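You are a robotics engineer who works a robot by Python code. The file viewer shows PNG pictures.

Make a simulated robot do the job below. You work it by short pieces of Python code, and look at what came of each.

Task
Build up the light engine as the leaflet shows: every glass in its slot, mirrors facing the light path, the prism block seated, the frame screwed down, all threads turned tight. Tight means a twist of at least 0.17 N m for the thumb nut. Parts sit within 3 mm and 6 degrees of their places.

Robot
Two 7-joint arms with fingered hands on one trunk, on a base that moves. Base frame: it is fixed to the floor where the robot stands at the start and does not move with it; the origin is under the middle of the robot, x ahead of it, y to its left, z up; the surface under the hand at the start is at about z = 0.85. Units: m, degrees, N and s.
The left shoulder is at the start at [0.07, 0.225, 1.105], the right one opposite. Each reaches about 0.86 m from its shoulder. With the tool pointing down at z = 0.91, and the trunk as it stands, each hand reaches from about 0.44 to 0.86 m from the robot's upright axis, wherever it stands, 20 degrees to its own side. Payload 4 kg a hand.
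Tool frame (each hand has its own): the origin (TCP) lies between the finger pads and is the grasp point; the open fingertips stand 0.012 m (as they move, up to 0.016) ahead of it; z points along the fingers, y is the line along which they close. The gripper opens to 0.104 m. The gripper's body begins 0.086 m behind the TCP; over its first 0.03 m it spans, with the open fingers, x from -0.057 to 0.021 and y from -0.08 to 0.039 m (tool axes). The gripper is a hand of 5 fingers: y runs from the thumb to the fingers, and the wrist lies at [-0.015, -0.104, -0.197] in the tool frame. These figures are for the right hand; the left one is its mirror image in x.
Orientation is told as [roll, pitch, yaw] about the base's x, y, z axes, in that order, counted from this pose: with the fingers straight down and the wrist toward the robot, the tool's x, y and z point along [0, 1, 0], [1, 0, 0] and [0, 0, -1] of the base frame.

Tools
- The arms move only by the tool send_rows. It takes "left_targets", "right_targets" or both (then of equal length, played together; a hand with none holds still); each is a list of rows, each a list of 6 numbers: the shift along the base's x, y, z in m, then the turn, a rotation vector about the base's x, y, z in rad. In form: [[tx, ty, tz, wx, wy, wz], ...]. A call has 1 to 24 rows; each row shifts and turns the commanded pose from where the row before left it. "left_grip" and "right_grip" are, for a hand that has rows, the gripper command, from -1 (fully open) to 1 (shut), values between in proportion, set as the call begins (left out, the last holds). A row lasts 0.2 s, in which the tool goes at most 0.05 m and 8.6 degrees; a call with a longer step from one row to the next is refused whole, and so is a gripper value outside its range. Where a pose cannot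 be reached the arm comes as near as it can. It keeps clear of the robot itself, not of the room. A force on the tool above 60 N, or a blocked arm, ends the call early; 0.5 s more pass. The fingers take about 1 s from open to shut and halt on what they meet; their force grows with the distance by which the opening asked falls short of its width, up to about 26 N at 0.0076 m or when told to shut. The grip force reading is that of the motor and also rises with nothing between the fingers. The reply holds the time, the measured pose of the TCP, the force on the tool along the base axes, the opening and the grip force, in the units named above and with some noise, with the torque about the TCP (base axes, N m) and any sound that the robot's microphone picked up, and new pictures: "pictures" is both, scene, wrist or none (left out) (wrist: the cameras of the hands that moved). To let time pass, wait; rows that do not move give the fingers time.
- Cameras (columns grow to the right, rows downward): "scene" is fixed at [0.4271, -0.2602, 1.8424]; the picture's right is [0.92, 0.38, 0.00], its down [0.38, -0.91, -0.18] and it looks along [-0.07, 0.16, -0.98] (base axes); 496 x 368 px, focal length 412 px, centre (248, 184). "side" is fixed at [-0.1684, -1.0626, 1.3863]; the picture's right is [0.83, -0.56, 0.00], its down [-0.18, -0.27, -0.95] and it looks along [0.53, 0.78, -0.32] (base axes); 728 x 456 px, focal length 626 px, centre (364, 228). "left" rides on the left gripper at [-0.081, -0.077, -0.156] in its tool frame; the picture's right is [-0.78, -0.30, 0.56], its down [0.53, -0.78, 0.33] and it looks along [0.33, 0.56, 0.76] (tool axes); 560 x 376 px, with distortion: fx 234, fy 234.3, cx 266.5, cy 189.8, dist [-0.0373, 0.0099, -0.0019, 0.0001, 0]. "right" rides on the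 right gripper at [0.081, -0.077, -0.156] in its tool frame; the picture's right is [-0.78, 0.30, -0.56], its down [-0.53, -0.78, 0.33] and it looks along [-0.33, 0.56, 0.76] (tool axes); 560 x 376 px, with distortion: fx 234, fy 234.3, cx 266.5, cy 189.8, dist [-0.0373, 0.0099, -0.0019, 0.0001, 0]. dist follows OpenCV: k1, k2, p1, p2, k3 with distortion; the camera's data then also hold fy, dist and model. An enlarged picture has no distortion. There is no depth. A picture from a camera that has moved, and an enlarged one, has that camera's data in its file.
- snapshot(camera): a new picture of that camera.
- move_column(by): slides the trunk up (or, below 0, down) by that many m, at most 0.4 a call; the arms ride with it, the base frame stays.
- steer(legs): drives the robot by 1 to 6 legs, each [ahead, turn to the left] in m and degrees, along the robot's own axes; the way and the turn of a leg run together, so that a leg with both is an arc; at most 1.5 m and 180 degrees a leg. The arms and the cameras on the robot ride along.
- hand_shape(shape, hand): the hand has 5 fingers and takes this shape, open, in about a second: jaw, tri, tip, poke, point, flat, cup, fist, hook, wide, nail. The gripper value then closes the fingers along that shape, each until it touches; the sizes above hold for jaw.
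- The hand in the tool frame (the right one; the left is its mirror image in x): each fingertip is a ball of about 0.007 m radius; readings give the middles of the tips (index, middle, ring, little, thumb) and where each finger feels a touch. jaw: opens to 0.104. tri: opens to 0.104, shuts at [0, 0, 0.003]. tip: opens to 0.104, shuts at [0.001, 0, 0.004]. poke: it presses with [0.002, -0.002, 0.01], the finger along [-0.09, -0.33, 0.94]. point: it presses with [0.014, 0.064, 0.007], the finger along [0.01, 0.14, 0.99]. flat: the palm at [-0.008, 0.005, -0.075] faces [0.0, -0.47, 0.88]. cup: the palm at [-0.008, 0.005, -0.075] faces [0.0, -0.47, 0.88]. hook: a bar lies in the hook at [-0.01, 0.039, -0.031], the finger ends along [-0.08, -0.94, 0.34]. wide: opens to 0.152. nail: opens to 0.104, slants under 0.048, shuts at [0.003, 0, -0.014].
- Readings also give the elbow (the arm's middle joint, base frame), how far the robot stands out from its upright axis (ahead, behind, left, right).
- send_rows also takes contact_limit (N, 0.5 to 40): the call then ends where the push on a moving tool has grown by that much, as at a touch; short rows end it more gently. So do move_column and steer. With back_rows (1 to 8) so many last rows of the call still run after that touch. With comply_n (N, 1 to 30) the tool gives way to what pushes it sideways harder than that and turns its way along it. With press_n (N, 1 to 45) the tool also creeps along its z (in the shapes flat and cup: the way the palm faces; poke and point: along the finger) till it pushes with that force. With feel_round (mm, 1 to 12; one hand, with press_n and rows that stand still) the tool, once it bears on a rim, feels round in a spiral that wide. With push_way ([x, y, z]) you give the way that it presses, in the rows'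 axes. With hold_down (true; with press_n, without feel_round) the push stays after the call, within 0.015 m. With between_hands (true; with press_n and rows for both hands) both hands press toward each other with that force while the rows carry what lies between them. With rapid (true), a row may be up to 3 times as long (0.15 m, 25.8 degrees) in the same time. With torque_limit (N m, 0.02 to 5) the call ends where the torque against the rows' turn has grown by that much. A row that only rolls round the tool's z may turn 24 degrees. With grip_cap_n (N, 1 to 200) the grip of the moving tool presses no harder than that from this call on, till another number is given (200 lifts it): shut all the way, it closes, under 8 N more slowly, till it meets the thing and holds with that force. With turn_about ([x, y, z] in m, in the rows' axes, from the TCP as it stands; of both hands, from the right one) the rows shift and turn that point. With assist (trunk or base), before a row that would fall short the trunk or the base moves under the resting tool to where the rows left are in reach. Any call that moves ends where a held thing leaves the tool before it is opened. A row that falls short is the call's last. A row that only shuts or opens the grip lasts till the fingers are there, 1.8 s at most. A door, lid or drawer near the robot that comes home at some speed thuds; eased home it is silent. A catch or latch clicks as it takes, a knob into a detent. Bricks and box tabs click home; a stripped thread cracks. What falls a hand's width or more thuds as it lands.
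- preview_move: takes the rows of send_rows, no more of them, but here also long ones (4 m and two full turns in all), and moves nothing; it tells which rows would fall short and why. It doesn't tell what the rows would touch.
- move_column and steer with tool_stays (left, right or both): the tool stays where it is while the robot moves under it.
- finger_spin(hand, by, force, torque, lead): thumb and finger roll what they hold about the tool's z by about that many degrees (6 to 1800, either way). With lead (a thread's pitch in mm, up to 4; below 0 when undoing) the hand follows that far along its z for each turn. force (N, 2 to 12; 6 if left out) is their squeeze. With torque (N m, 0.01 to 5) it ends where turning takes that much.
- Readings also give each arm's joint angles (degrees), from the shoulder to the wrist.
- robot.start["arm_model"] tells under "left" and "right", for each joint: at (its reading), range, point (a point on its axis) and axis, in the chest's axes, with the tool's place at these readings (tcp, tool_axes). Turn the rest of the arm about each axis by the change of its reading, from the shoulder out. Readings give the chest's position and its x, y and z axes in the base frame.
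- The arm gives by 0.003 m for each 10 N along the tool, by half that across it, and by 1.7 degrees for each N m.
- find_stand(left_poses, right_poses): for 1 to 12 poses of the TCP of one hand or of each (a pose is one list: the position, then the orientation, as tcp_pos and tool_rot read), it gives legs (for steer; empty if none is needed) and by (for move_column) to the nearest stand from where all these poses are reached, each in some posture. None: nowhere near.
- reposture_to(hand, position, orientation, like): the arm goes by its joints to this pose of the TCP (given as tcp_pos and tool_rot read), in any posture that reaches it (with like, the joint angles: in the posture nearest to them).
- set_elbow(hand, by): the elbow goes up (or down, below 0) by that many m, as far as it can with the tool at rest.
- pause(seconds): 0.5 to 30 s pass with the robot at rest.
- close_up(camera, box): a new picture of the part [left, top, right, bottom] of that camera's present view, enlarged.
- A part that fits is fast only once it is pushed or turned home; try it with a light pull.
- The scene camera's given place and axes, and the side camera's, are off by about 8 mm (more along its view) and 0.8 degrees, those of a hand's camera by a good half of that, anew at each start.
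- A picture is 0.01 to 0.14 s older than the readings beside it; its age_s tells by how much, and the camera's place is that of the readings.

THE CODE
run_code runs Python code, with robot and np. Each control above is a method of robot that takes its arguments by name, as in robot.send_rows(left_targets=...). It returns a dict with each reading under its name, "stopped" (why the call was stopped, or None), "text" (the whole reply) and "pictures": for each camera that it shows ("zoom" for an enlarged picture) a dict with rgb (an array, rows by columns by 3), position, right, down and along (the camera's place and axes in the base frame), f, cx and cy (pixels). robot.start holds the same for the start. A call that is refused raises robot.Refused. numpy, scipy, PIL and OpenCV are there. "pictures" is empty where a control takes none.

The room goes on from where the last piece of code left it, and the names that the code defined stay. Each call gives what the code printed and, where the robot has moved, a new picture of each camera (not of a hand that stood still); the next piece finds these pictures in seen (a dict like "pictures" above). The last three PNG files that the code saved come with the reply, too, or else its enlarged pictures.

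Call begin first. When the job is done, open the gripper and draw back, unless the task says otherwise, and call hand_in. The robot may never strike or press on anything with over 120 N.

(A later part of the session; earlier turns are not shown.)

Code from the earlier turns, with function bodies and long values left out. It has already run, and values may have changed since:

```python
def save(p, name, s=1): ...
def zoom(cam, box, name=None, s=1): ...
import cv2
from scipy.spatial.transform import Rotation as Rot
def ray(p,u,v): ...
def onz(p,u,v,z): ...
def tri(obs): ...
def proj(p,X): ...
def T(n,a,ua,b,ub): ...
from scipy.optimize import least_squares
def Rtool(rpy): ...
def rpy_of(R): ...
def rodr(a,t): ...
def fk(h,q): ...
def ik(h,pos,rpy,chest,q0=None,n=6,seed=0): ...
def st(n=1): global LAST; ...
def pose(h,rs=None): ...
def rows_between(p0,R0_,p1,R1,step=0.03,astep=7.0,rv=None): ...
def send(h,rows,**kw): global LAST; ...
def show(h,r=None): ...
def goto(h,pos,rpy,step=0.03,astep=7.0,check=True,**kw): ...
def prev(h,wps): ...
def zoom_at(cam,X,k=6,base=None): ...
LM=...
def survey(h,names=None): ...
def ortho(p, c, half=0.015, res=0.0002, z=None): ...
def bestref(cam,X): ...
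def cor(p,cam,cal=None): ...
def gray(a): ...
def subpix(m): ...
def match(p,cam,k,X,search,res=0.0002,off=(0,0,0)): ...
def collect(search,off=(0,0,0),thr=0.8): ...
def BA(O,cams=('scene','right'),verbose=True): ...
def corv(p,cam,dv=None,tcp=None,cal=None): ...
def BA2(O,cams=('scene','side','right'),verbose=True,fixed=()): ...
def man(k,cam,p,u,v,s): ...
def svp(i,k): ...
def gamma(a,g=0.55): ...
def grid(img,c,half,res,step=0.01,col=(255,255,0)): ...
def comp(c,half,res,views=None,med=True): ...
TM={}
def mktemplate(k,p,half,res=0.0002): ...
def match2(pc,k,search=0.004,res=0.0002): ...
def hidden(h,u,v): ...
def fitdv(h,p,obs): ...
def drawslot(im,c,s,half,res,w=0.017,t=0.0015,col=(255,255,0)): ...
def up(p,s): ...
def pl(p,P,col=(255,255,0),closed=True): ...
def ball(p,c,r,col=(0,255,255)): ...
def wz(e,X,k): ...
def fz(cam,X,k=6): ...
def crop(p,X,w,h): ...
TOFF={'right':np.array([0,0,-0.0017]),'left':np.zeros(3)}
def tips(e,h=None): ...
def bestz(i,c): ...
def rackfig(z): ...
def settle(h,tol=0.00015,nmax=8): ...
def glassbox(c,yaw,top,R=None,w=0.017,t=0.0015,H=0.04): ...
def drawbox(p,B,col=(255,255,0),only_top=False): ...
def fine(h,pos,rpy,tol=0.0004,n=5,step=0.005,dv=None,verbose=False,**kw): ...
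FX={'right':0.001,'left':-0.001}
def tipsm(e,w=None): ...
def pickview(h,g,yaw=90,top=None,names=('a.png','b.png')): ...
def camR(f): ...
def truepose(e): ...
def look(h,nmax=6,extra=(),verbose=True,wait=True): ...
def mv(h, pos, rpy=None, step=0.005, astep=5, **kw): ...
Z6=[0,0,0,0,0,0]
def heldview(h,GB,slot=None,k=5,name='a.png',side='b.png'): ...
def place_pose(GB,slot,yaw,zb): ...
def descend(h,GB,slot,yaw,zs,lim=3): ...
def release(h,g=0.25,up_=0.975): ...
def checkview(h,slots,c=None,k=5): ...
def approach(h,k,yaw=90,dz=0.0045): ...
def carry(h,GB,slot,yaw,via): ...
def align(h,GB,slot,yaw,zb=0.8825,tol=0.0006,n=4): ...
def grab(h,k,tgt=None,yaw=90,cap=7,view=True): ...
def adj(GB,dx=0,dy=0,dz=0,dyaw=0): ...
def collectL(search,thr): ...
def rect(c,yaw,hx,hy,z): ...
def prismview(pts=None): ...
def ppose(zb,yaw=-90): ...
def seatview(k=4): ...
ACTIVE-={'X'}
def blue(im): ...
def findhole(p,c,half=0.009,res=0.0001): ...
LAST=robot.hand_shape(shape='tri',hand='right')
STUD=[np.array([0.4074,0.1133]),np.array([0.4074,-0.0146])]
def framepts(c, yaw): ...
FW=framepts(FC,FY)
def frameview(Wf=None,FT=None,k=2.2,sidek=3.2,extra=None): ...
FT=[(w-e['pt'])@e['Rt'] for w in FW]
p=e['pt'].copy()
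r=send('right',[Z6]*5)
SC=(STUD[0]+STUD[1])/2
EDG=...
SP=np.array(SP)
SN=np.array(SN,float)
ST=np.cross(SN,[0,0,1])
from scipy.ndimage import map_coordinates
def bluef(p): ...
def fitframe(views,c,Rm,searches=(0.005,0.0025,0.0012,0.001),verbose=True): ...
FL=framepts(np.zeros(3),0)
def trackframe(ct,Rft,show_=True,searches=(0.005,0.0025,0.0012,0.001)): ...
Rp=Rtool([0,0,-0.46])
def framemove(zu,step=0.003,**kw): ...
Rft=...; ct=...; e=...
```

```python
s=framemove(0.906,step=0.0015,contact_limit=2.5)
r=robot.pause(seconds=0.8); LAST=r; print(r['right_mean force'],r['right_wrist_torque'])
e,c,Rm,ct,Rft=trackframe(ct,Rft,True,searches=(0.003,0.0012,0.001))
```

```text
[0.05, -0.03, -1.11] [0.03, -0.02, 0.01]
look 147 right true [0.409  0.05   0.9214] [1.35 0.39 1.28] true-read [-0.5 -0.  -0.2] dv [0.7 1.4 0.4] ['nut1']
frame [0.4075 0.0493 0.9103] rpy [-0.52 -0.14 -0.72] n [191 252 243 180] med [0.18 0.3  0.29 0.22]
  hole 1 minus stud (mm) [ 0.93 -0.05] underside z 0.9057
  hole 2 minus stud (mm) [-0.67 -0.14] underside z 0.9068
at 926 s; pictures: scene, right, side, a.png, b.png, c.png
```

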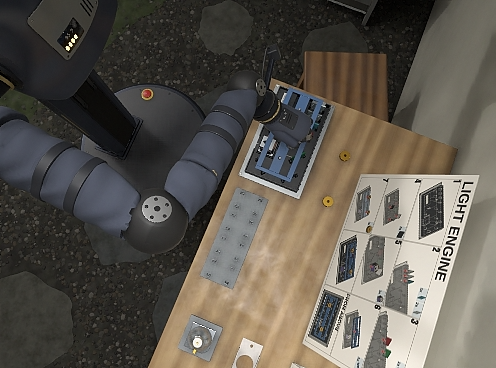

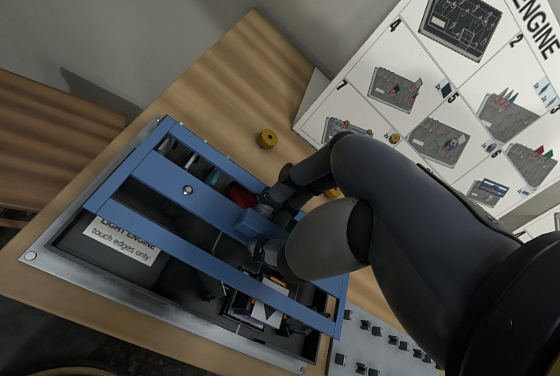

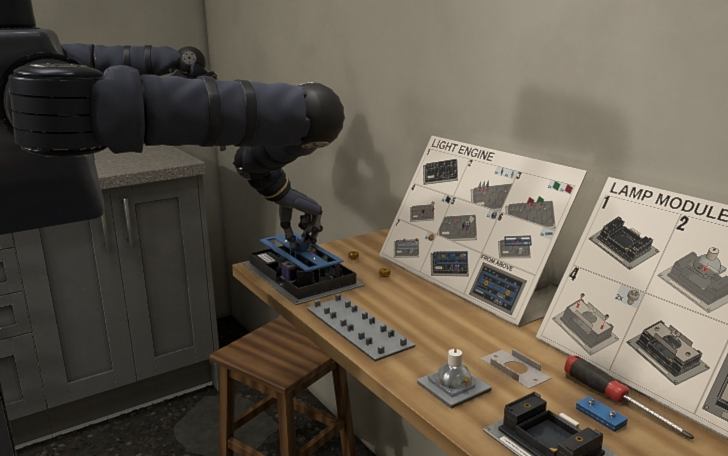

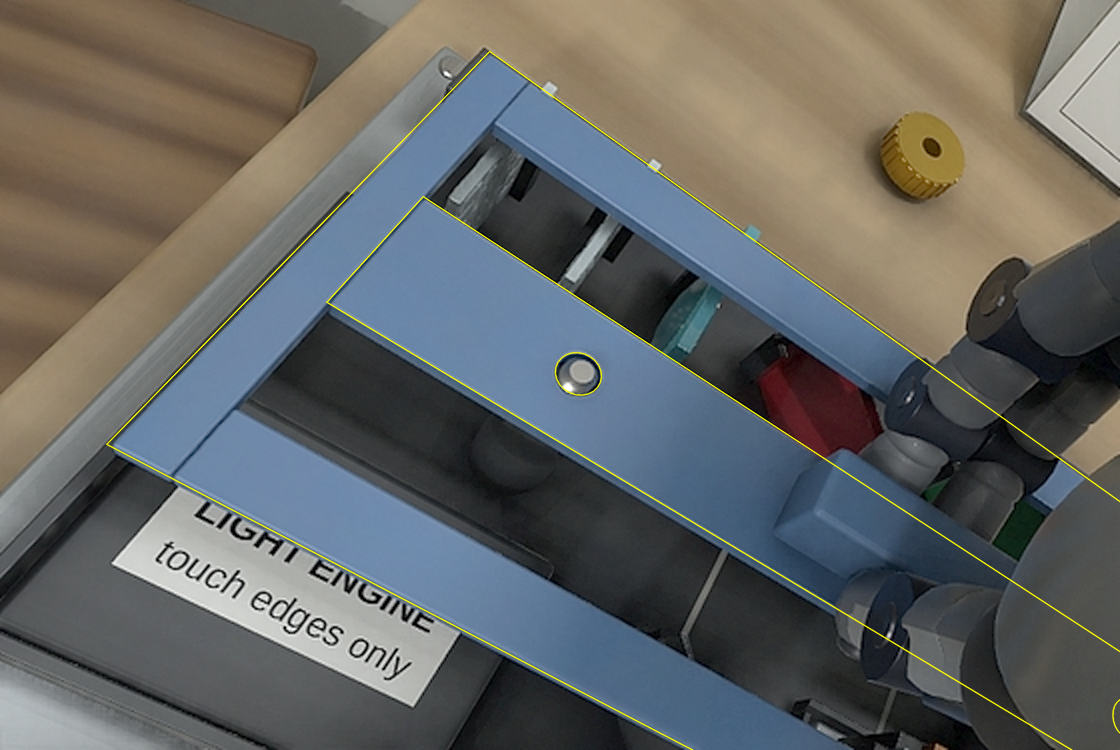

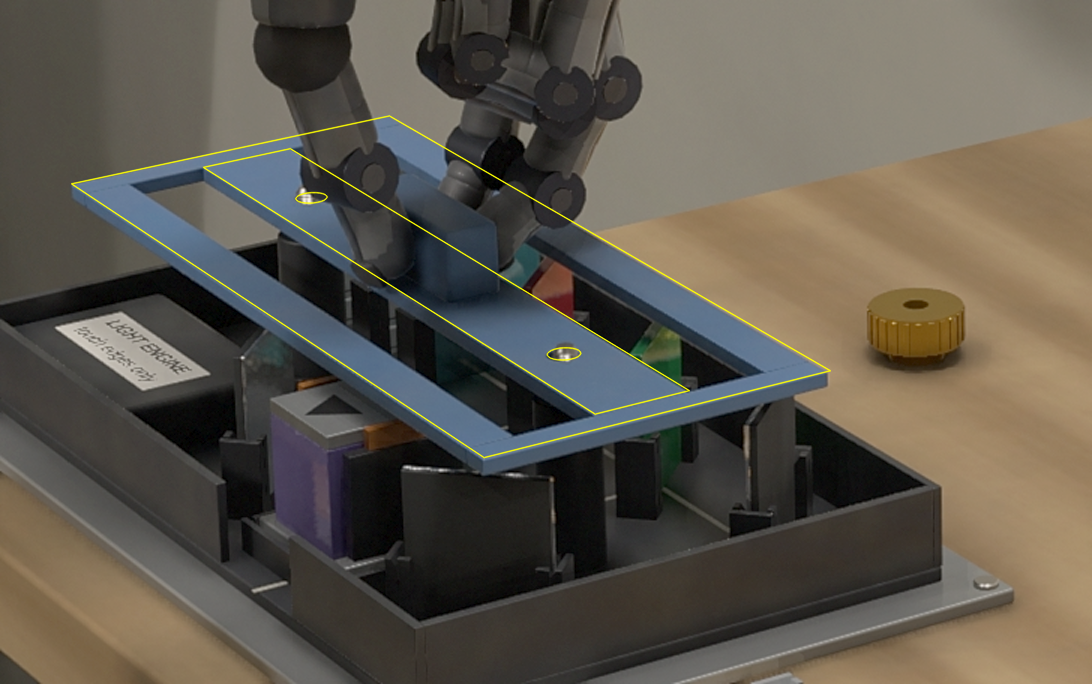

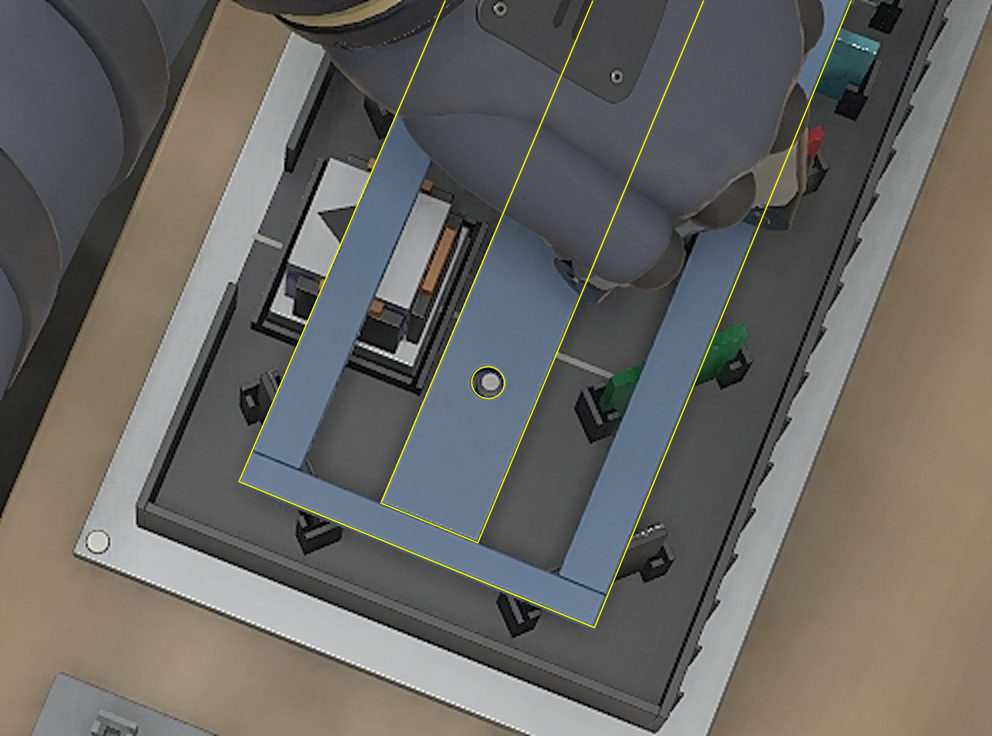

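```python
s=framemove(0.8992,step=0.0015,contact_limit=2.5); print(s); show('right')
e,c,Rm,ct,Rft=trackframe(ct,Rft,True,searches=(0.003,0.0012,0.001)); show('right')
```

```text
STOPPED stopped in row 5 (right hand): the force on the tool changed by as much as was asked; the commanded pose now lies on the row's line, as far along as the tool got
stopped in row 5 (right hand): the force on the tool changed by as much as was asked; the commanded pose now lies on the row's line, as far along as the tool got
right pos [0.4097, 0.0492, 0.9149] rot [1.8, 0.6, 1.8] F [0.0, -2.1, 0.0] T [-0.04, 0.03, -0.01] w 0.009 gf 14.3 q [85, 9, -113, 95, 43, -68, 103] t 927.7
look 148 right true [0.4091 0.0494 0.9157] [1.81 0.62 1.78] true-read [-0.6  0.2  0.8] dv [ 0.2 -0.2  0.3] ['nut1']
frame [0.4077 0.0487 0.9046] rpy [ 0.05 -0.36 -0.6 ] n [190 254 257 180] med [0.25 0.25 0.26 0.23]
  hole 1 minus stud (mm) [ 1.04 -0.59] underside z 0.9007
  hole 2 minus stud (mm) [-0.3  -0.68] underside z 0.9006
right pos [0.4097, 0.0492, 0.9149] rot [1.9, 0.6, 1.8] F [0.2, 0.9, 1.0] T [0.03, 0.0, -0.01] w 0.009 gf 14.0 q [85, 9, -113, 95, 43, -68, 103] t 928.2
at 928 s; pictures: scene, right, side, a.png, b.png, c.png
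```

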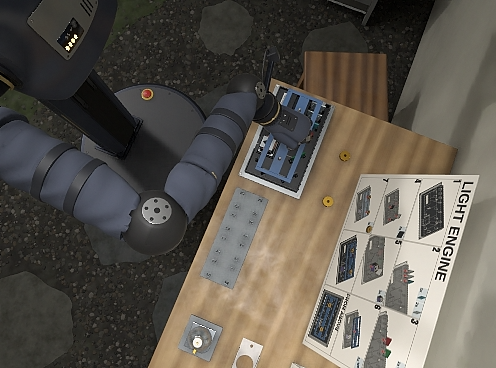

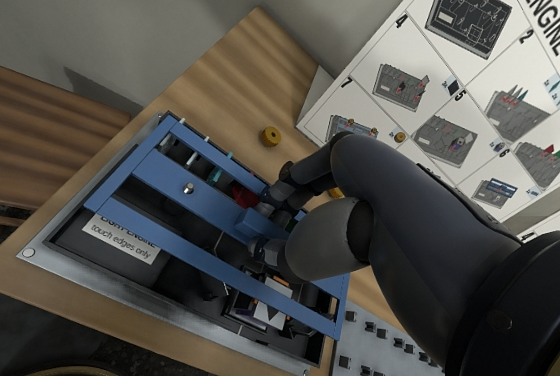

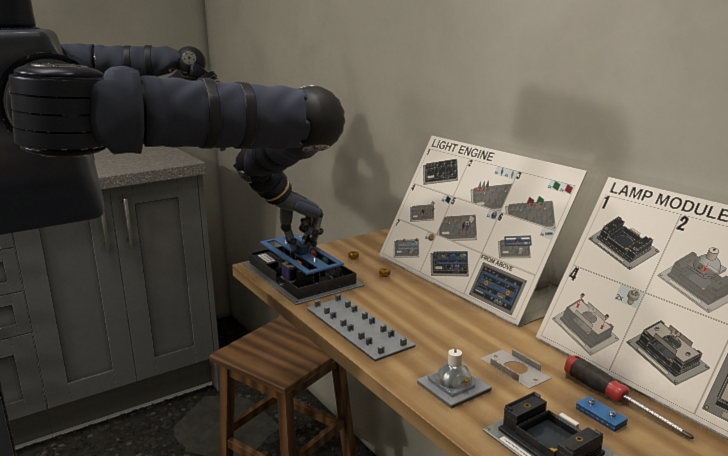

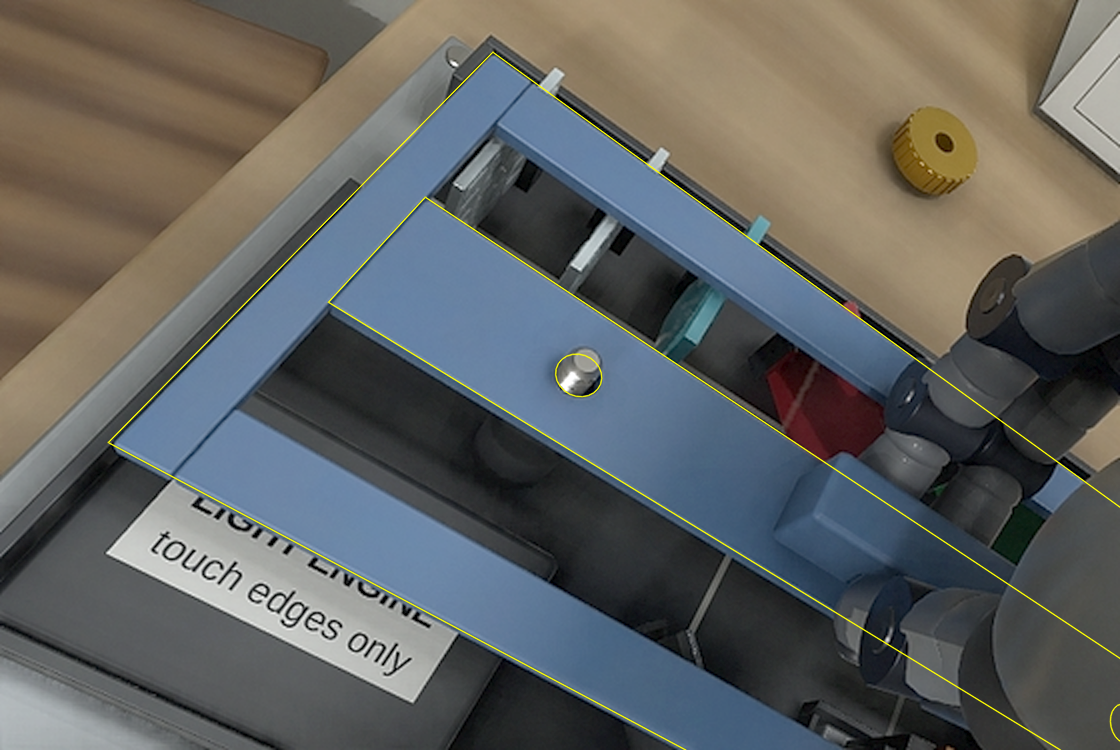

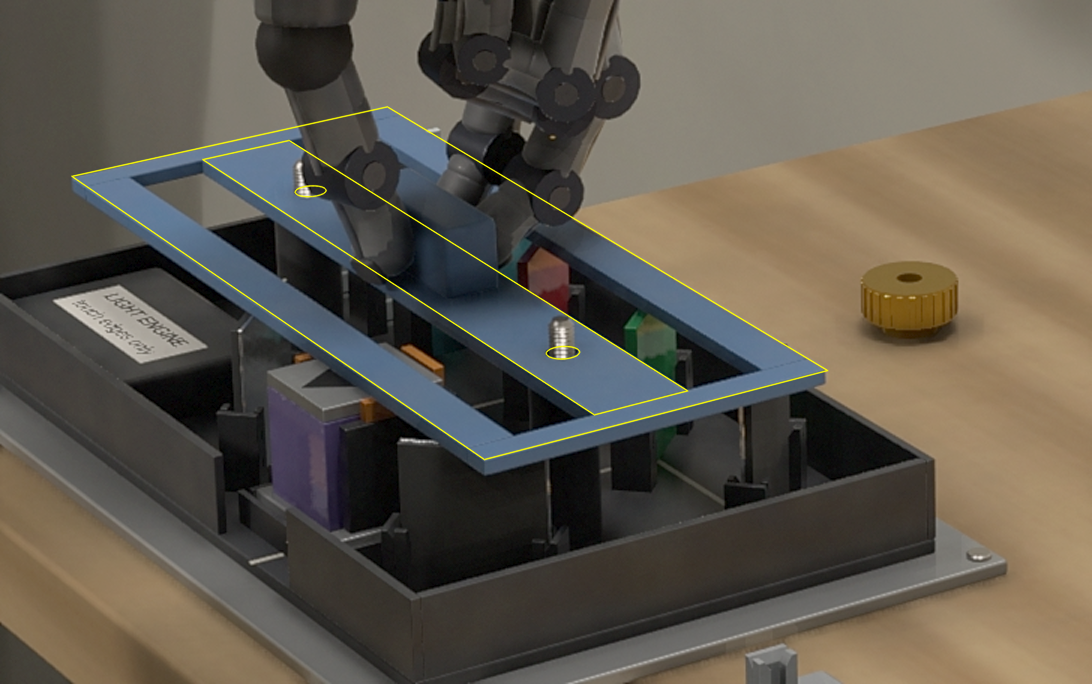

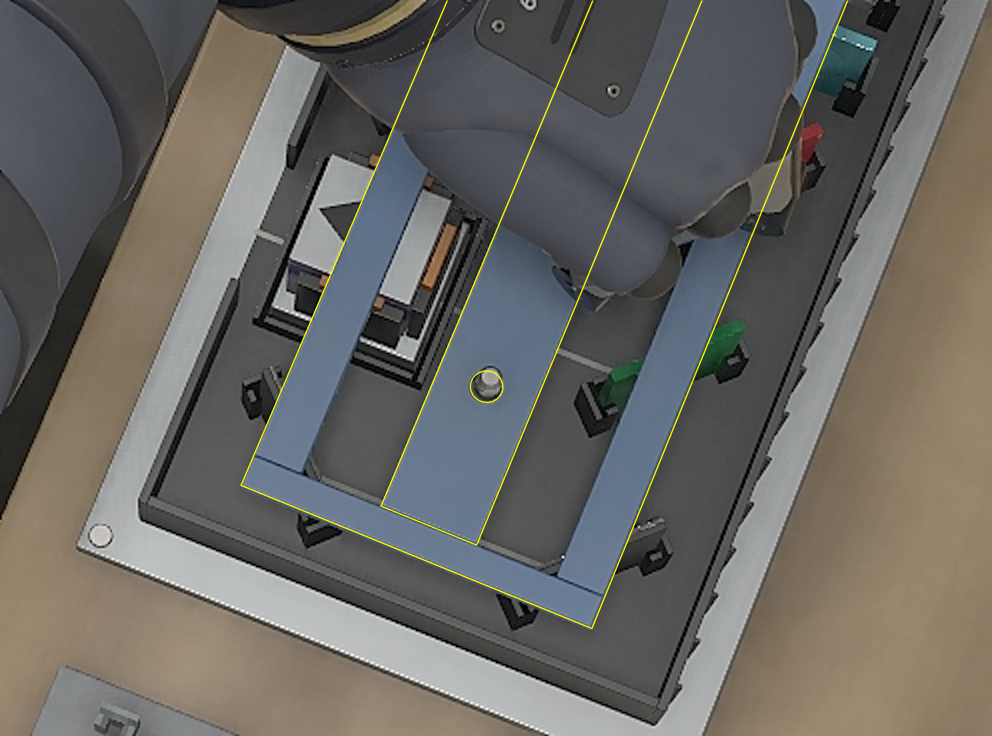

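```python
cF,RF=c.copy(),Rm.copy()
release('right',0.45,0.985)
e=look('right')
views=[wz(e,cF+[0,0.065,0],2.2),fz('side',cF+[0,-0.055,0]),fz('side',cF+[0,0.06,0]),fz('scene',cF+[0,-0.06,0],5)]
cF,RF=fitframe(views,cF,RF,(0.003,0.0012,0.001))
for n_,p,sc in (('a.png',views[0],2),('b.png',views[1],1.5),('c.png',views[2],1.5)):
    q=up(p,sc); q['rgb']=gamma(q['rgb'],0.7)
    save(q,n_)
```

```text
right pos [0.4098, 0.0493, 0.9147] rot [1.9, 0.6, 1.8] F [-0.1, 0.0, 0.1] T [-0.02, 0.0, 0.02] w 0.0297 gf 0.0 q [85, 9, -113, 95, 43, -68, 103] t 930.2
right pos [0.4082, 0.0506, 0.9839] rot [1.9, 0.5, 1.8] F [0.3, 0.0, -0.3] T [0.03, -0.01, -0.02] w 0.0297 gf 0.2 q [92, 11, -108, 100, 50, -72, 100] t 933.4
look 149 right true [0.4087 0.0501 0.9847] [1.92 0.58 1.83] true-read [ 0.5 -0.6  1.2] dv [0.2 0.5 0.1] ['nut1']
frame [0.4078 0.049  0.9044] rpy [ 0.09  0.35 -0.36] n [272 312 307 208] med [0.41 0.22 0.23 0.2 ]
at 934 s; pictures: scene, right, side, a.png, b.png, c.png
```

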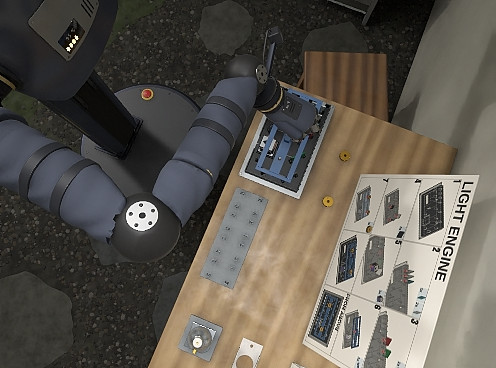

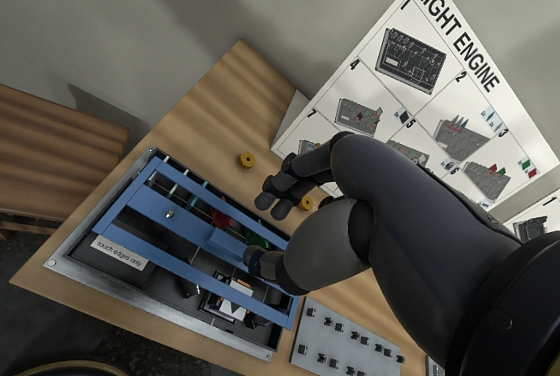

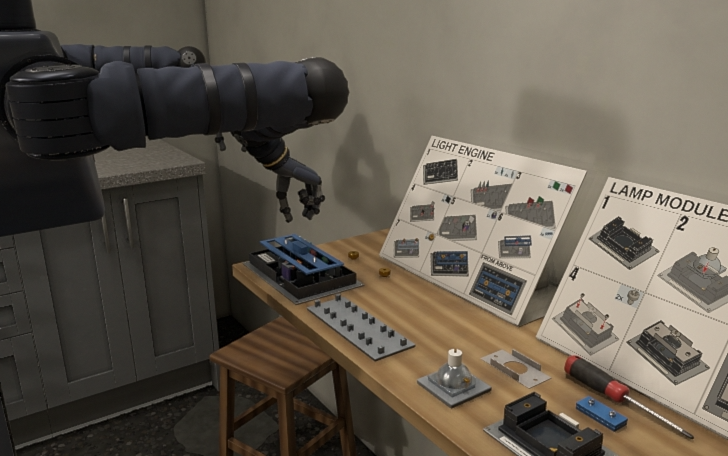

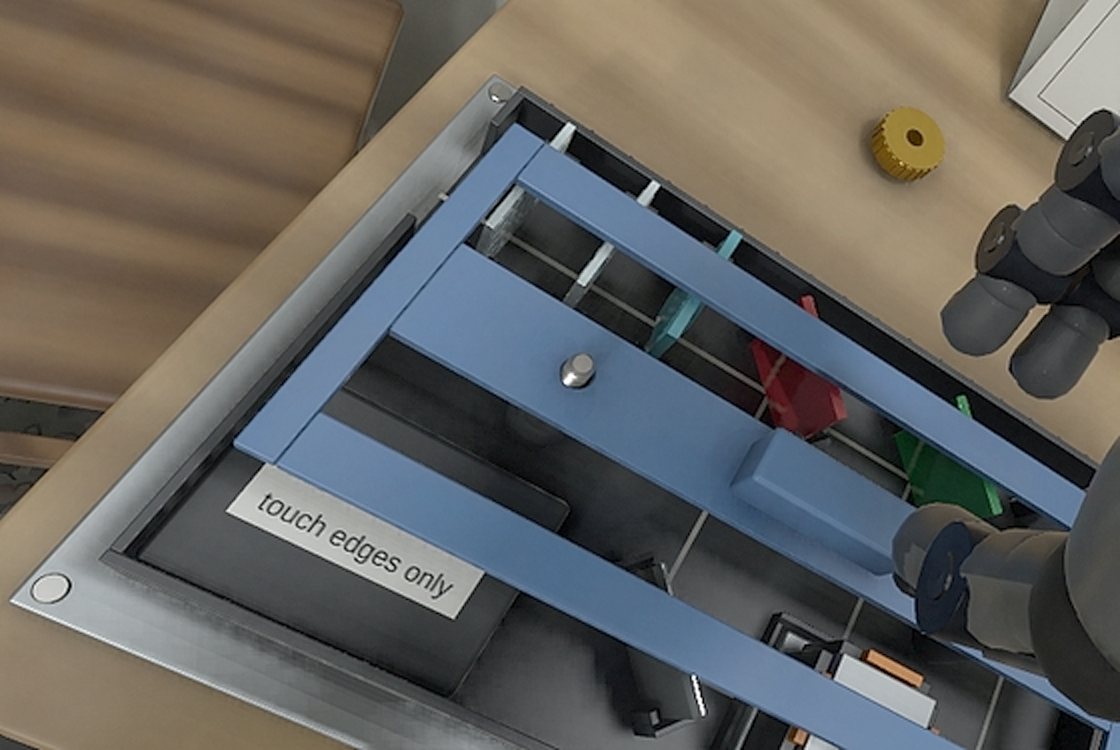

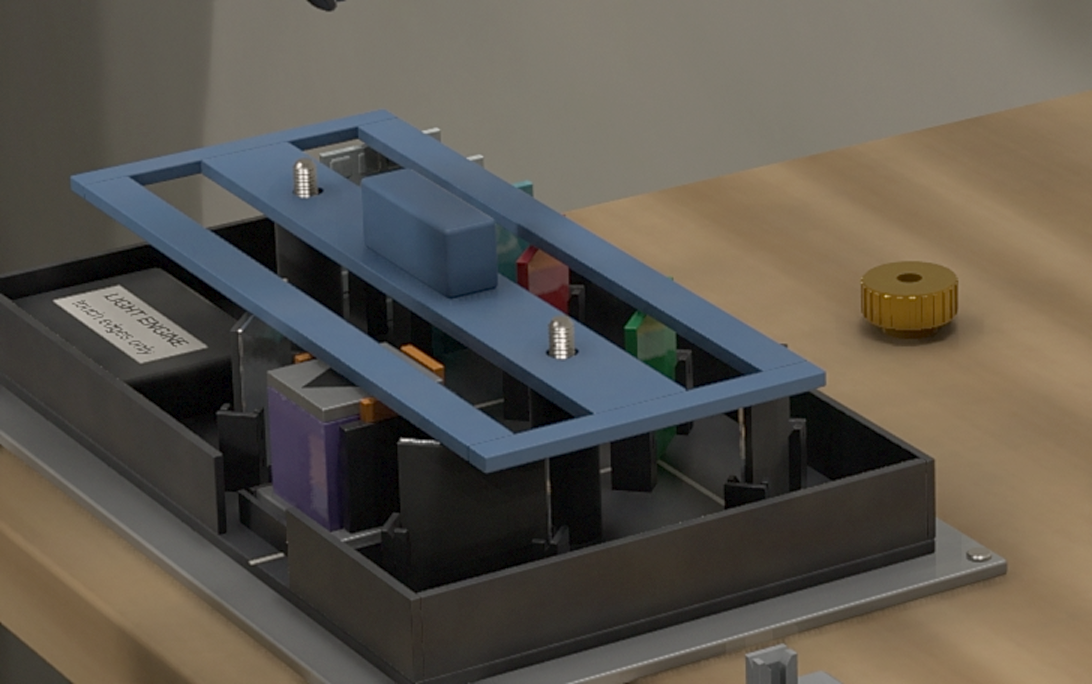

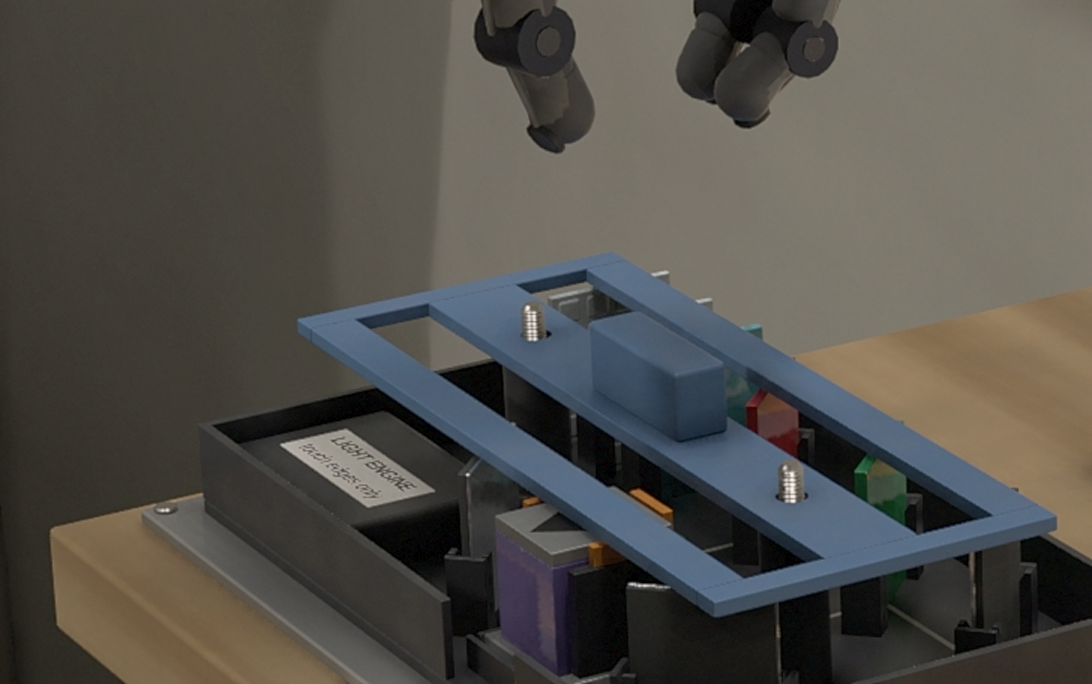

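```python
r=robot.close_up(camera='side',box=[385,220,535,320]); p=r['pictures']['zoom']; save(p,'a.png',1.5)
r=robot.close_up(camera='scene',box=[300,260,400,350]); p=r['pictures']['zoom']; save(p,'b.png',1.5)
r=robot.close_up(camera='right',box=[280,90,400,170]); p=r['pictures']['zoom']; save(p,'c.png',1.5)
print(LM.keys(), ACTIVE)
```

```text
dict_keys(['J1', 'J2', 'A', 'B', 'C', 'X', 'label', 'nut1', 'nut2', 'prism', 'hole1', 'hole2', 'stud1', 'stud2', 'sNR', 'sFR', 'sNL', 'redL', 'tealR', 'sFL', 'rNL', 'rFL', 'rFR', 'fNL', 'inlet', 'rNR', 'arrow']) {'label', 'nut1', 'nut2', 'arrow'}
at 934 s; pictures: a.png, b.png, c.png
```

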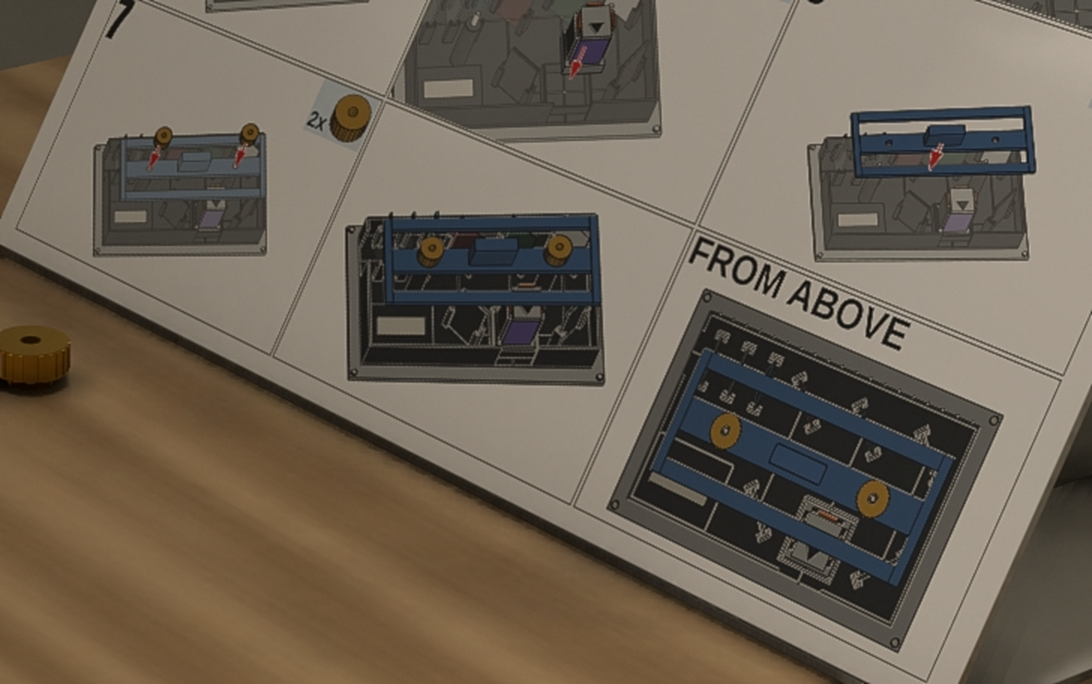

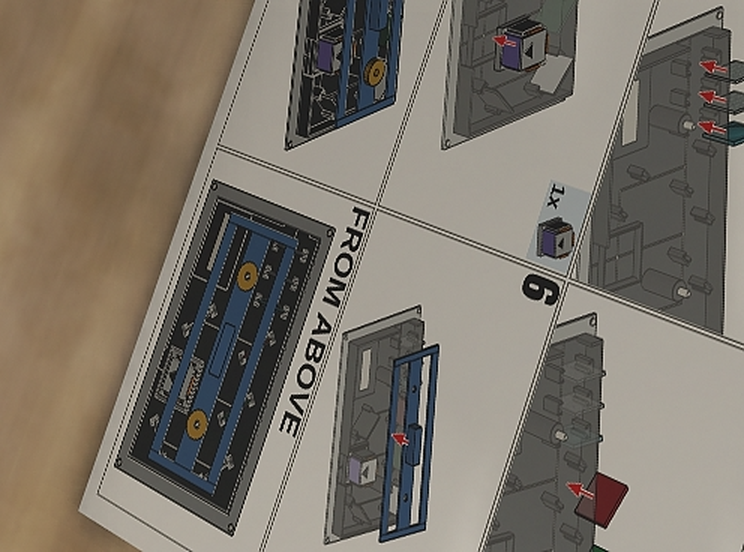

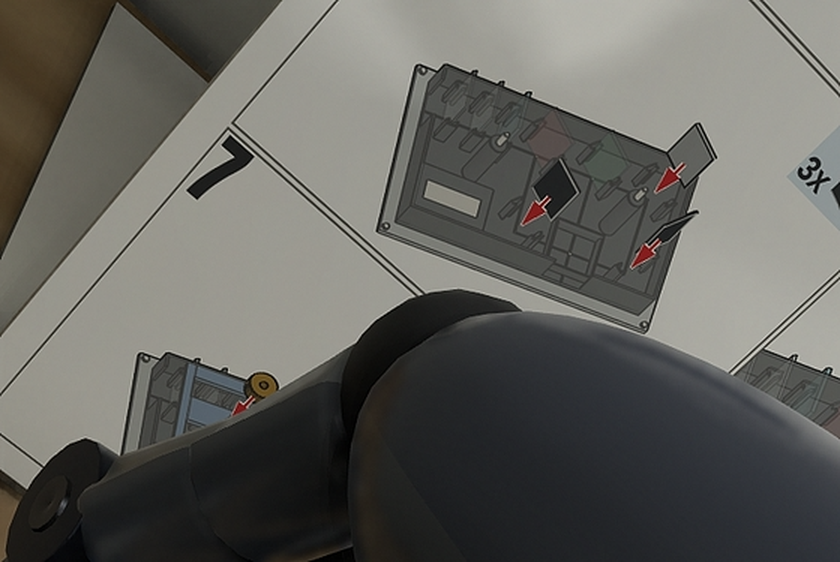

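```python
print({k:np.round(v,4).tolist() for k,v in LM.items()}); print({k:v[1] for k,v in TM.items()})
S=cor(robot.snapshot(camera='side')['pictures']['side'],'side'); C=cor(robot.snapshot(camera='scene')['pictures']['scene'],'scene')
for nm,a,b in (('BL',(379,252),(360,174)),('BR',(517,325),(303,342)),('TL',(432,136),(480,176))):
    print(nm,tri([(S,*a),(C,*b)]) if False else '')
for j in robot.start['arm_model']['right']['joints'] if 'joints' in robot.start['arm_model']['right'] else []: print(j)
print(robot.start['arm_model']['right'])
```

```text
{'J1': [0.4445, 0.0633, 0.8598], 'J2': [0.445, 0.0118, 0.8597], 'A': [0.4453, -0.0404, 0.8597], 'B': [0.3695, -0.0401, 0.8597], 'C': [0.3697, 0.0636, 0.8598], 'X': [0.3691, 0.0118, 0.8597], 'label': [0.3655, 0.1287, 0.874], 'nut1': [0.5511, 0.0623, 0.8657], 'nut2': [0.5518, -0.0585, 0.8656], 'prism': [0.6058, 0.0793, 0.8914], 'hole1': [0.5357, -0.1981, 0.8555], 'hole2': [0.537, -0.3302, 0.8653], 'stud1': [0.4071, 0.113, 0.9123], 'stud2': [0.4071, -0.0146, 0.9124], 'sNR': [0.3321, -0.0732, 0.8558], 'sFR': [0.4816, -0.0735, 0.8558], 'sNL': [0.3321, 0.1728, 0.8558], 'redL': [0.3998, -0.1169, 0.8976], 'tealR': [0.3545, -0.3232, 0.8972], 'sFL': [0.4818, 0.1727, 0.8558], 'rNL': [0.3362, -0.1069, 0.8572], 'rFL': [0.4186, -0.1073, 0.8572], 'rFR': [0.4185, -0.3325, 0.8572], 'fNL': [0.4929, -0.1542, 0.8555], 'inlet': [0.4454, 0.163, 0.8597], 'rNR': [0.3362, -0.3321, 0.8572], 'arrow': [0.362, 0.0113, 0.8994]}
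{'J1': 0.006, 'J2': 0.006, 'A': 0.006, 'B': 0.006, 'C': 0.006, 'X': 0.006, 'label': 0.012, 'nut1': 0.006, 'nut2': 0.006, 'prism': 0.009, 'sNR': 0.007, 'sFR': 0.007, 'sNL': 0.007, 'sFL': 0.007, 'rNL': 0.007, 'rFL': 0.007, 'rFR': 0.007, 'fNL': 0.007, 'inlet': 0.007, 'rNR': 0.007, 'arrow': 0.009}
BL 
BR 
TL 
{'at': [2.07, 123.1, 26.84, 102.0, 114.51, -73.17, 25.67], 'range': [[-66.0, 170.0], [-23.0, 147.0], [-147.0, 147.0], [2.0, 144.0], [-164.0, 164.0], [-115.0, 115.0], [-172.0, 172.0]], 'point': [[0.0698, -0.1549, 0.0001], [0.0698, -0.2249, 0.0001], [0.0678, -0.3078, 0.0542], [0.0808, -0.4963, 0.1885], [0.1697, -0.4705, 0.2294], [0.3516, -0.3829, 0.2901], [0.3847, -0.3829, 0.2462]], 'axis': [[0.0, -1.0, 0.0001], [-0.9993, 0.0, -0.0364], [-0.0199, -0.8376, 0.5459], [-0.4784, 0.4874, 0.7304], [0.8629, 0.4154, 0.2879], [0.3469, -0.901, 0.2604], [0.6018, 0.0008, -0.7987]], 'slides': [False, False, False, False, False, False, False], 'tcp': [0.456, -0.3678, 0.0929], 'tool_axes': [[-0.0009, 1.0, 0.0003], [1.0, 0.0009, -0.0001], [-0.0001, 0.0003, -1.0]]}
at 934 s; pictures: none, as the robot has not moved
```

```python
for nm,a,b in (('BL',(379,252),(360,174)),('BR',(517,325),(303,342)),('TL',(432,136),(480,176))):
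    print(nm,tri([(S,*a),(C,*b)]))
for y in (90,60,30,0,-30,-60):
    print('yaw',y); prev('right',[[0.48,0.0,0.985,0,0,y],[0.552,-0.0585,0.985,0,0,y],[0.552,-0.0585,0.866,0,0,y]])
print()
prev('right',[[0.4074,-0.0146,0.985,0,0,90],[0.4074,-0.0146,0.925,0,0,90]]+[[0.4074,-0.0146,0.925,0,0,y] for y in (60,30,0,-30,-60,-90)])
prev('right',[[0.4074,0.113,0.985,0,0,90],[0.4074,0.113,0.925,0,0,90]]+[[0.4074,0.113,0.925,0,0,y] for y in (60,30,0,-30,-60,-90)])
```

```text
BL (array([0.6005, 0.0323, 0.8661]), [np.float64(0.62), np.float64(0.62)])
BR (array([ 0.6114, -0.3805,  0.8553]), [np.float64(0.2), np.float64(0.2)])
TL (array([0.7544, 0.0371, 1.1155]), [np.float64(0.66), np.float64(0.66)])
yaw 90
right hand would fall short: row 3 (row 3: the arm is stretched; short by 0.036 m and 0.0 degrees; the last pose is in reach with the trunk moved by -0.05 m; with assist the robot looks for a place from which the rows are in reach)
right fingertips at the last pose, as now bent (base frame): [[0.545, -0.039, 0.864], [0.562, -0.039, 0.864], [0.578, -0.067, 0.924], [0.589, -0.069, 0.93], [0.553, -0.082, 0.865]]
yaw 60
every row is in reach
right fingertips at the last pose, as now bent (base frame): [[0.556, -0.038, 0.864], [0.571, -0.046, 0.864], [0.571, -0.078, 0.924], [0.579, -0.086, 0.93], [0.542, -0.079, 0.865]]
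yaw 30
every row is in reach
right fingertips at the last pose, as now bent (base frame): [[0.567, -0.042, 0.864], [0.575, -0.057, 0.864], [0.559, -0.085, 0.924], [0.563, -0.095, 0.93], [0.534, -0.071, 0.865]]
yaw 0
every row is in reach
right fingertips at the last pose, as now bent (base frame): [[0.574, -0.052, 0.864], [0.574, -0.069, 0.864], [0.546, -0.085, 0.924], [0.544, -0.096, 0.93], [0.531, -0.06, 0.865]]
yaw -30
every row is in reach
right fingertips at the last pose, as now bent (base frame): [[0.575, -0.063, 0.864], [0.566, -0.078, 0.864], [0.534, -0.078, 0.924], [0.527, -0.086, 0.93], [0.534, -0.049, 0.865]]
yaw -60
every row is in reach
right fingertips at the last pose, as now bent (base frame): [[0.57, -0.074, 0.864], [0.555, -0.082, 0.864], [0.527, -0.066, 0.924], [0.517, -0.07, 0.93], [0.542, -0.041, 0.865]]

every row is in reach
right fingertips at the last pose, as now bent (base frame): [[0.416, -0.037, 0.923], [0.399, -0.037, 0.923], [0.383, -0.009, 0.983], [0.372, -0.007, 0.989], [0.408, 0.006, 0.924]]
right hand would fall short: row 8 (row 8: the arm would meet the robot's body; short by 0.0 m and 30.0 degrees; no clear posture reaches the last pose from here; it does with the tool turned by [11.0, -11.0, 0.0] degrees about the base axes; with assist the robot looks for a place from which the rows are in reach)
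right fingertips at the last pose, as now bent (base frame): [[0.416, 0.091, 0.923], [0.399, 0.091, 0.923], [0.383, 0.119, 0.983], [0.372, 0.121, 0.989], [0.408, 0.134, 0.924]]
at 934 s; pictures: scene, side
```

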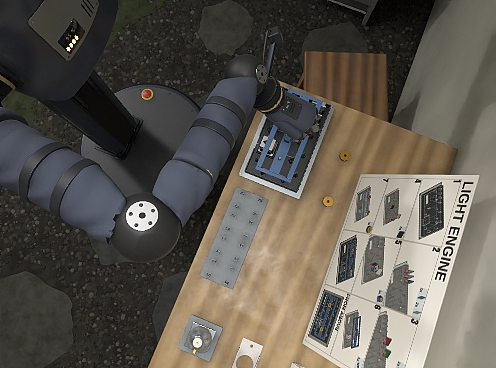

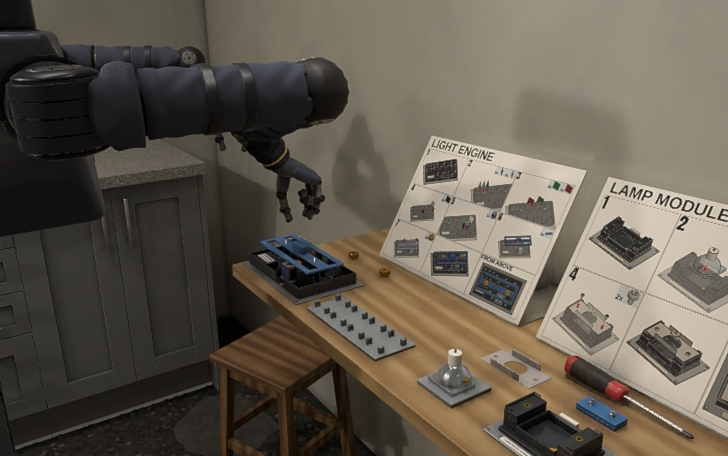

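```python
LAST=robot.hand_shape(shape='tip',hand='right')
send('right',[Z6]*4,grip=0.25,grip_cap_n=8)
e=look('right')
YN=15
N2=LM['nut2'].copy()
mv('right',[0.53,-0.0585,0.985],[0,0,YN],step=0.02)
mv('right',[0.55,-0.0585,0.915],[0,0,YN],step=0.01,contact_limit=3)
e=look('right'); show('right')
def circ(c,r,z=None,n=48):
    a=np.linspace(0,2*np.pi,n,endpoint=False); return np.c_[c[0]+r*np.cos(a),c[1]+r*np.sin(a),np.full(n,c[2] if z is None else z)]
def drawnut(q,c,R=np.eye(3),col=(0,255,0)):
    for r_,dz in ((0.012,0),(0.003,0),(0.012,-0.010),(0.007,-0.014)):
        pl(q,np.array(c)+circ([0,0,dz],r_)@R.T,col)
for n_,p,sc in (('a.png',wz(e,N2+[0,0,0.02],3.5),2),('b.png',crop(fz('side',N2+[0,0,0.02]),N2+[0,0,0.02],400,300),2.5)):
    q=up(p,sc); q['rgb']=gamma(q['rgb'],0.7); drawnut(q,N2)
    for t in tipsm(e): ball(q,t,0.007)
    save(q,n_)
```

```text
look 150 right true [0.4087 0.0501 0.9845] [1.92 0.6  1.83] true-read [-0.4 -0.3  0.9] dv [0.2 0.5 0.1] ['nut1']
look 151 right true [ 0.5503 -0.0591  0.9168] [ 0.21 -0.12 15.07] true-read [-1.2  0.4  1.3] dv [-0.9 -0.1  0.2] ['nut2', 'nut1']
right pos [0.5515, -0.0595, 0.9155] rot [0.1, 0.0, 15.0] F [-0.4, 0.4, 0.0] T [0.01, 0.0, 0.0] w 0.0386 gf 0.0 q [85, 19, -112, 72, 58, -40, 60] t 943.5
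at 944 s; pictures: scene, right, side, a.png, b.png
```

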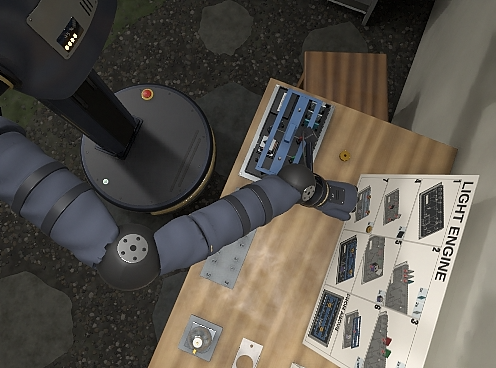

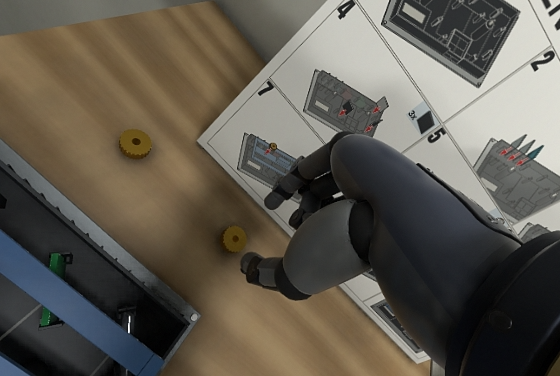

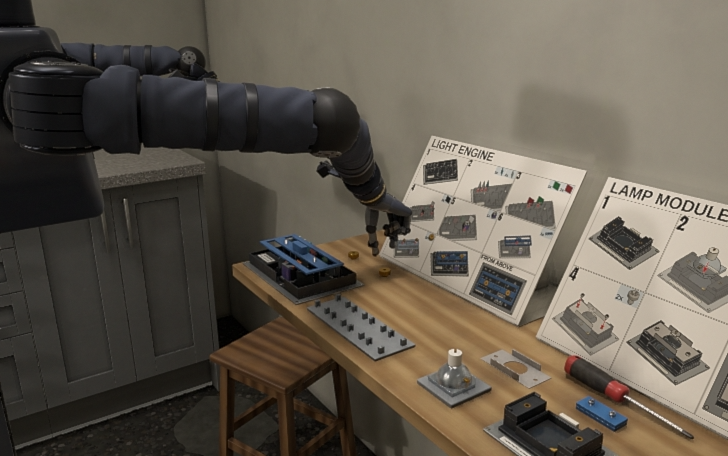

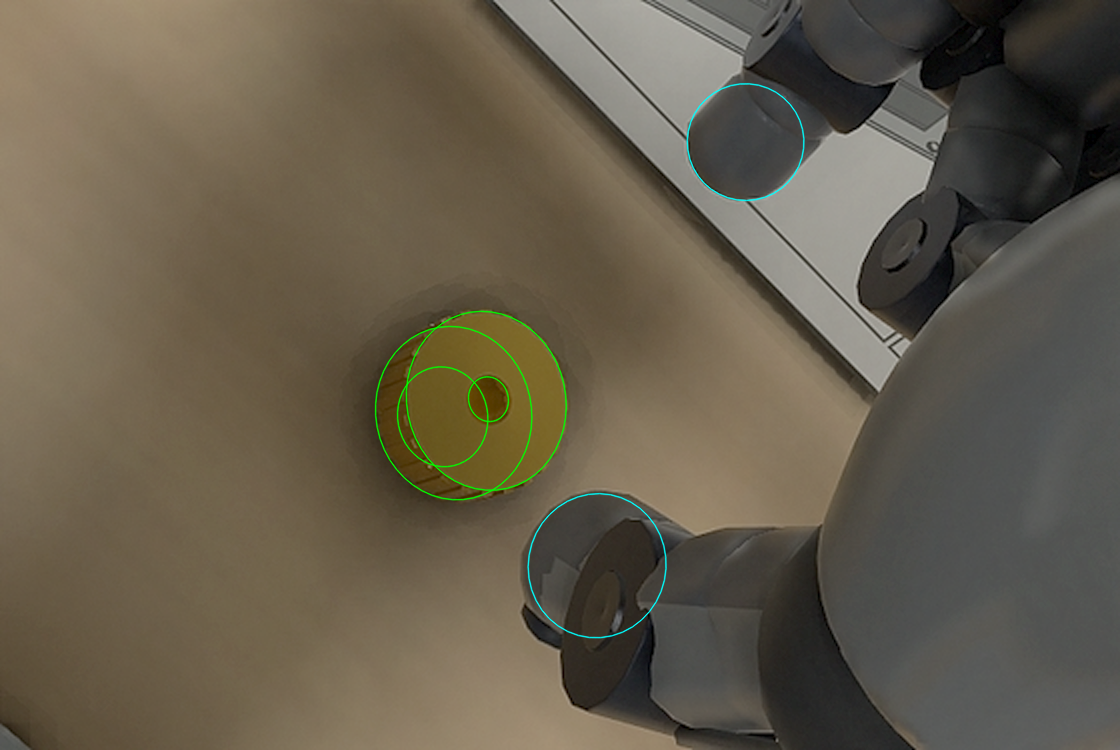

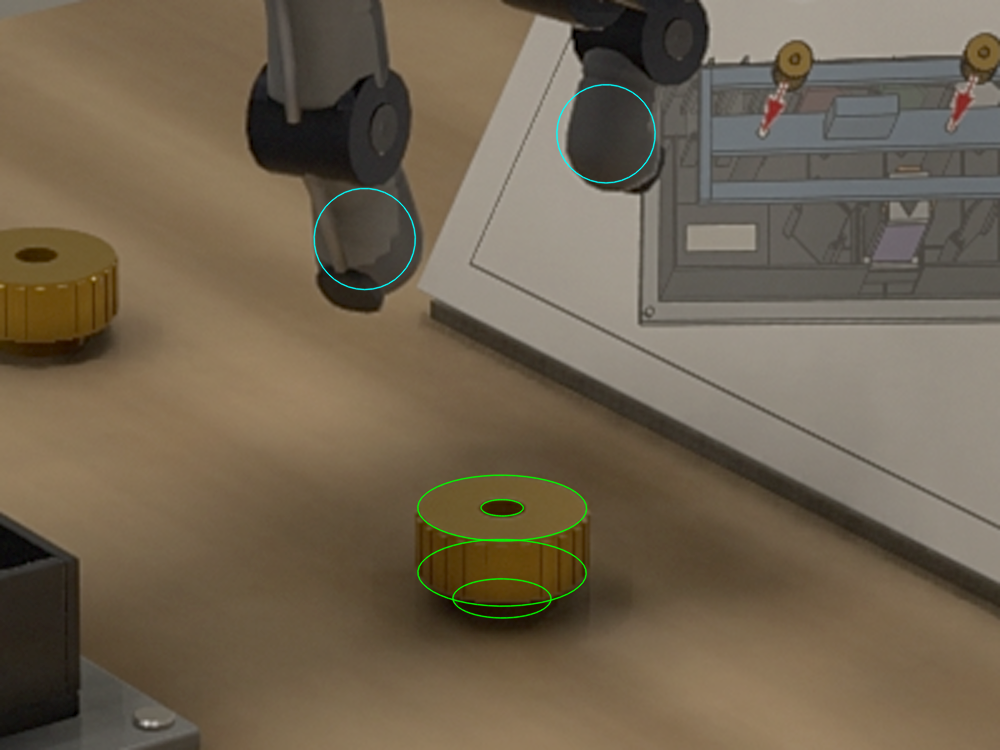

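```python
def pinchoff(h):
    return np.array([FX[h],-0.0004,0.0034])+TOFF[h]
print(TOFF, pinchoff('right'))
def tcp_for(c,yaw,h='right'):
    return np.array(c)-Rtool([0,0,yaw])@pinchoff(h)
G=np.array([N2[0],N2[1],0.8625])
mv('right',tcp_for(G+[0,0,0.014],YN),[0,0,YN],step=0.005,contact_limit=2.5)
e=look('right')
mv('right',tcp_for(G,YN),[0,0,YN],step=0.003,contact_limit=2.5)
e=look('right'); show('right')
def viewnut(e,Nc,R=np.eye(3),tips=True,k=5):
    for n_,p,sc in (('a.png',wz(e,Nc,k),2),('b.png',crop(fz('side',Nc),Nc,330,250),3)):
        q=up(p,sc); q['rgb']=gamma(q['rgb'],0.7); drawnut(q,Nc,R)
        if tips:
            for t in tipsm(e): ball(q,t,0.007)
        save(q,n_)
viewnut(e,N2)
print('pinch centre - nut (tool axes, mm)',np.round(e['Rt'].T@(e['pt']+e['Rt']@pinchoff('right')-G)*1000,2))
```

```text
{'right': array([ 0.    ,  0.    , -0.0017]), 'left': array([ 0.    ,  0.    , -0.0017])} [ 0.0012 -0.0004  0.0017]
look 152 right true [ 0.5524 -0.0593  0.8788] [-0.35 -0.03 15.  ] true-read [-1.1  0.1 -0. ] dv [-0.2  0.8  0.2] ['nut1']
look 153 right true [ 0.552  -0.0604  0.8643] [ 0.1   0.09 15.01] true-read [-1.  -0.5  1.4] dv [ 0.5 -1.6  1.3] ['nut2', 'nut1']
right pos [0.553, -0.0599, 0.8629] rot [0.1, 0.0, 15.0] F [0.1, 0.2, 0.1] T [0.0, -0.01, 0.03] w 0.0386 gf 0.0 q [79, 16, -114, 65, 55, -36, 61] t 947.9
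pinch centre - nut (tool axes, mm) [-0.68 -0.74 -0.09]
at 948 s; pictures: scene, right, side, a.png, b.png
```

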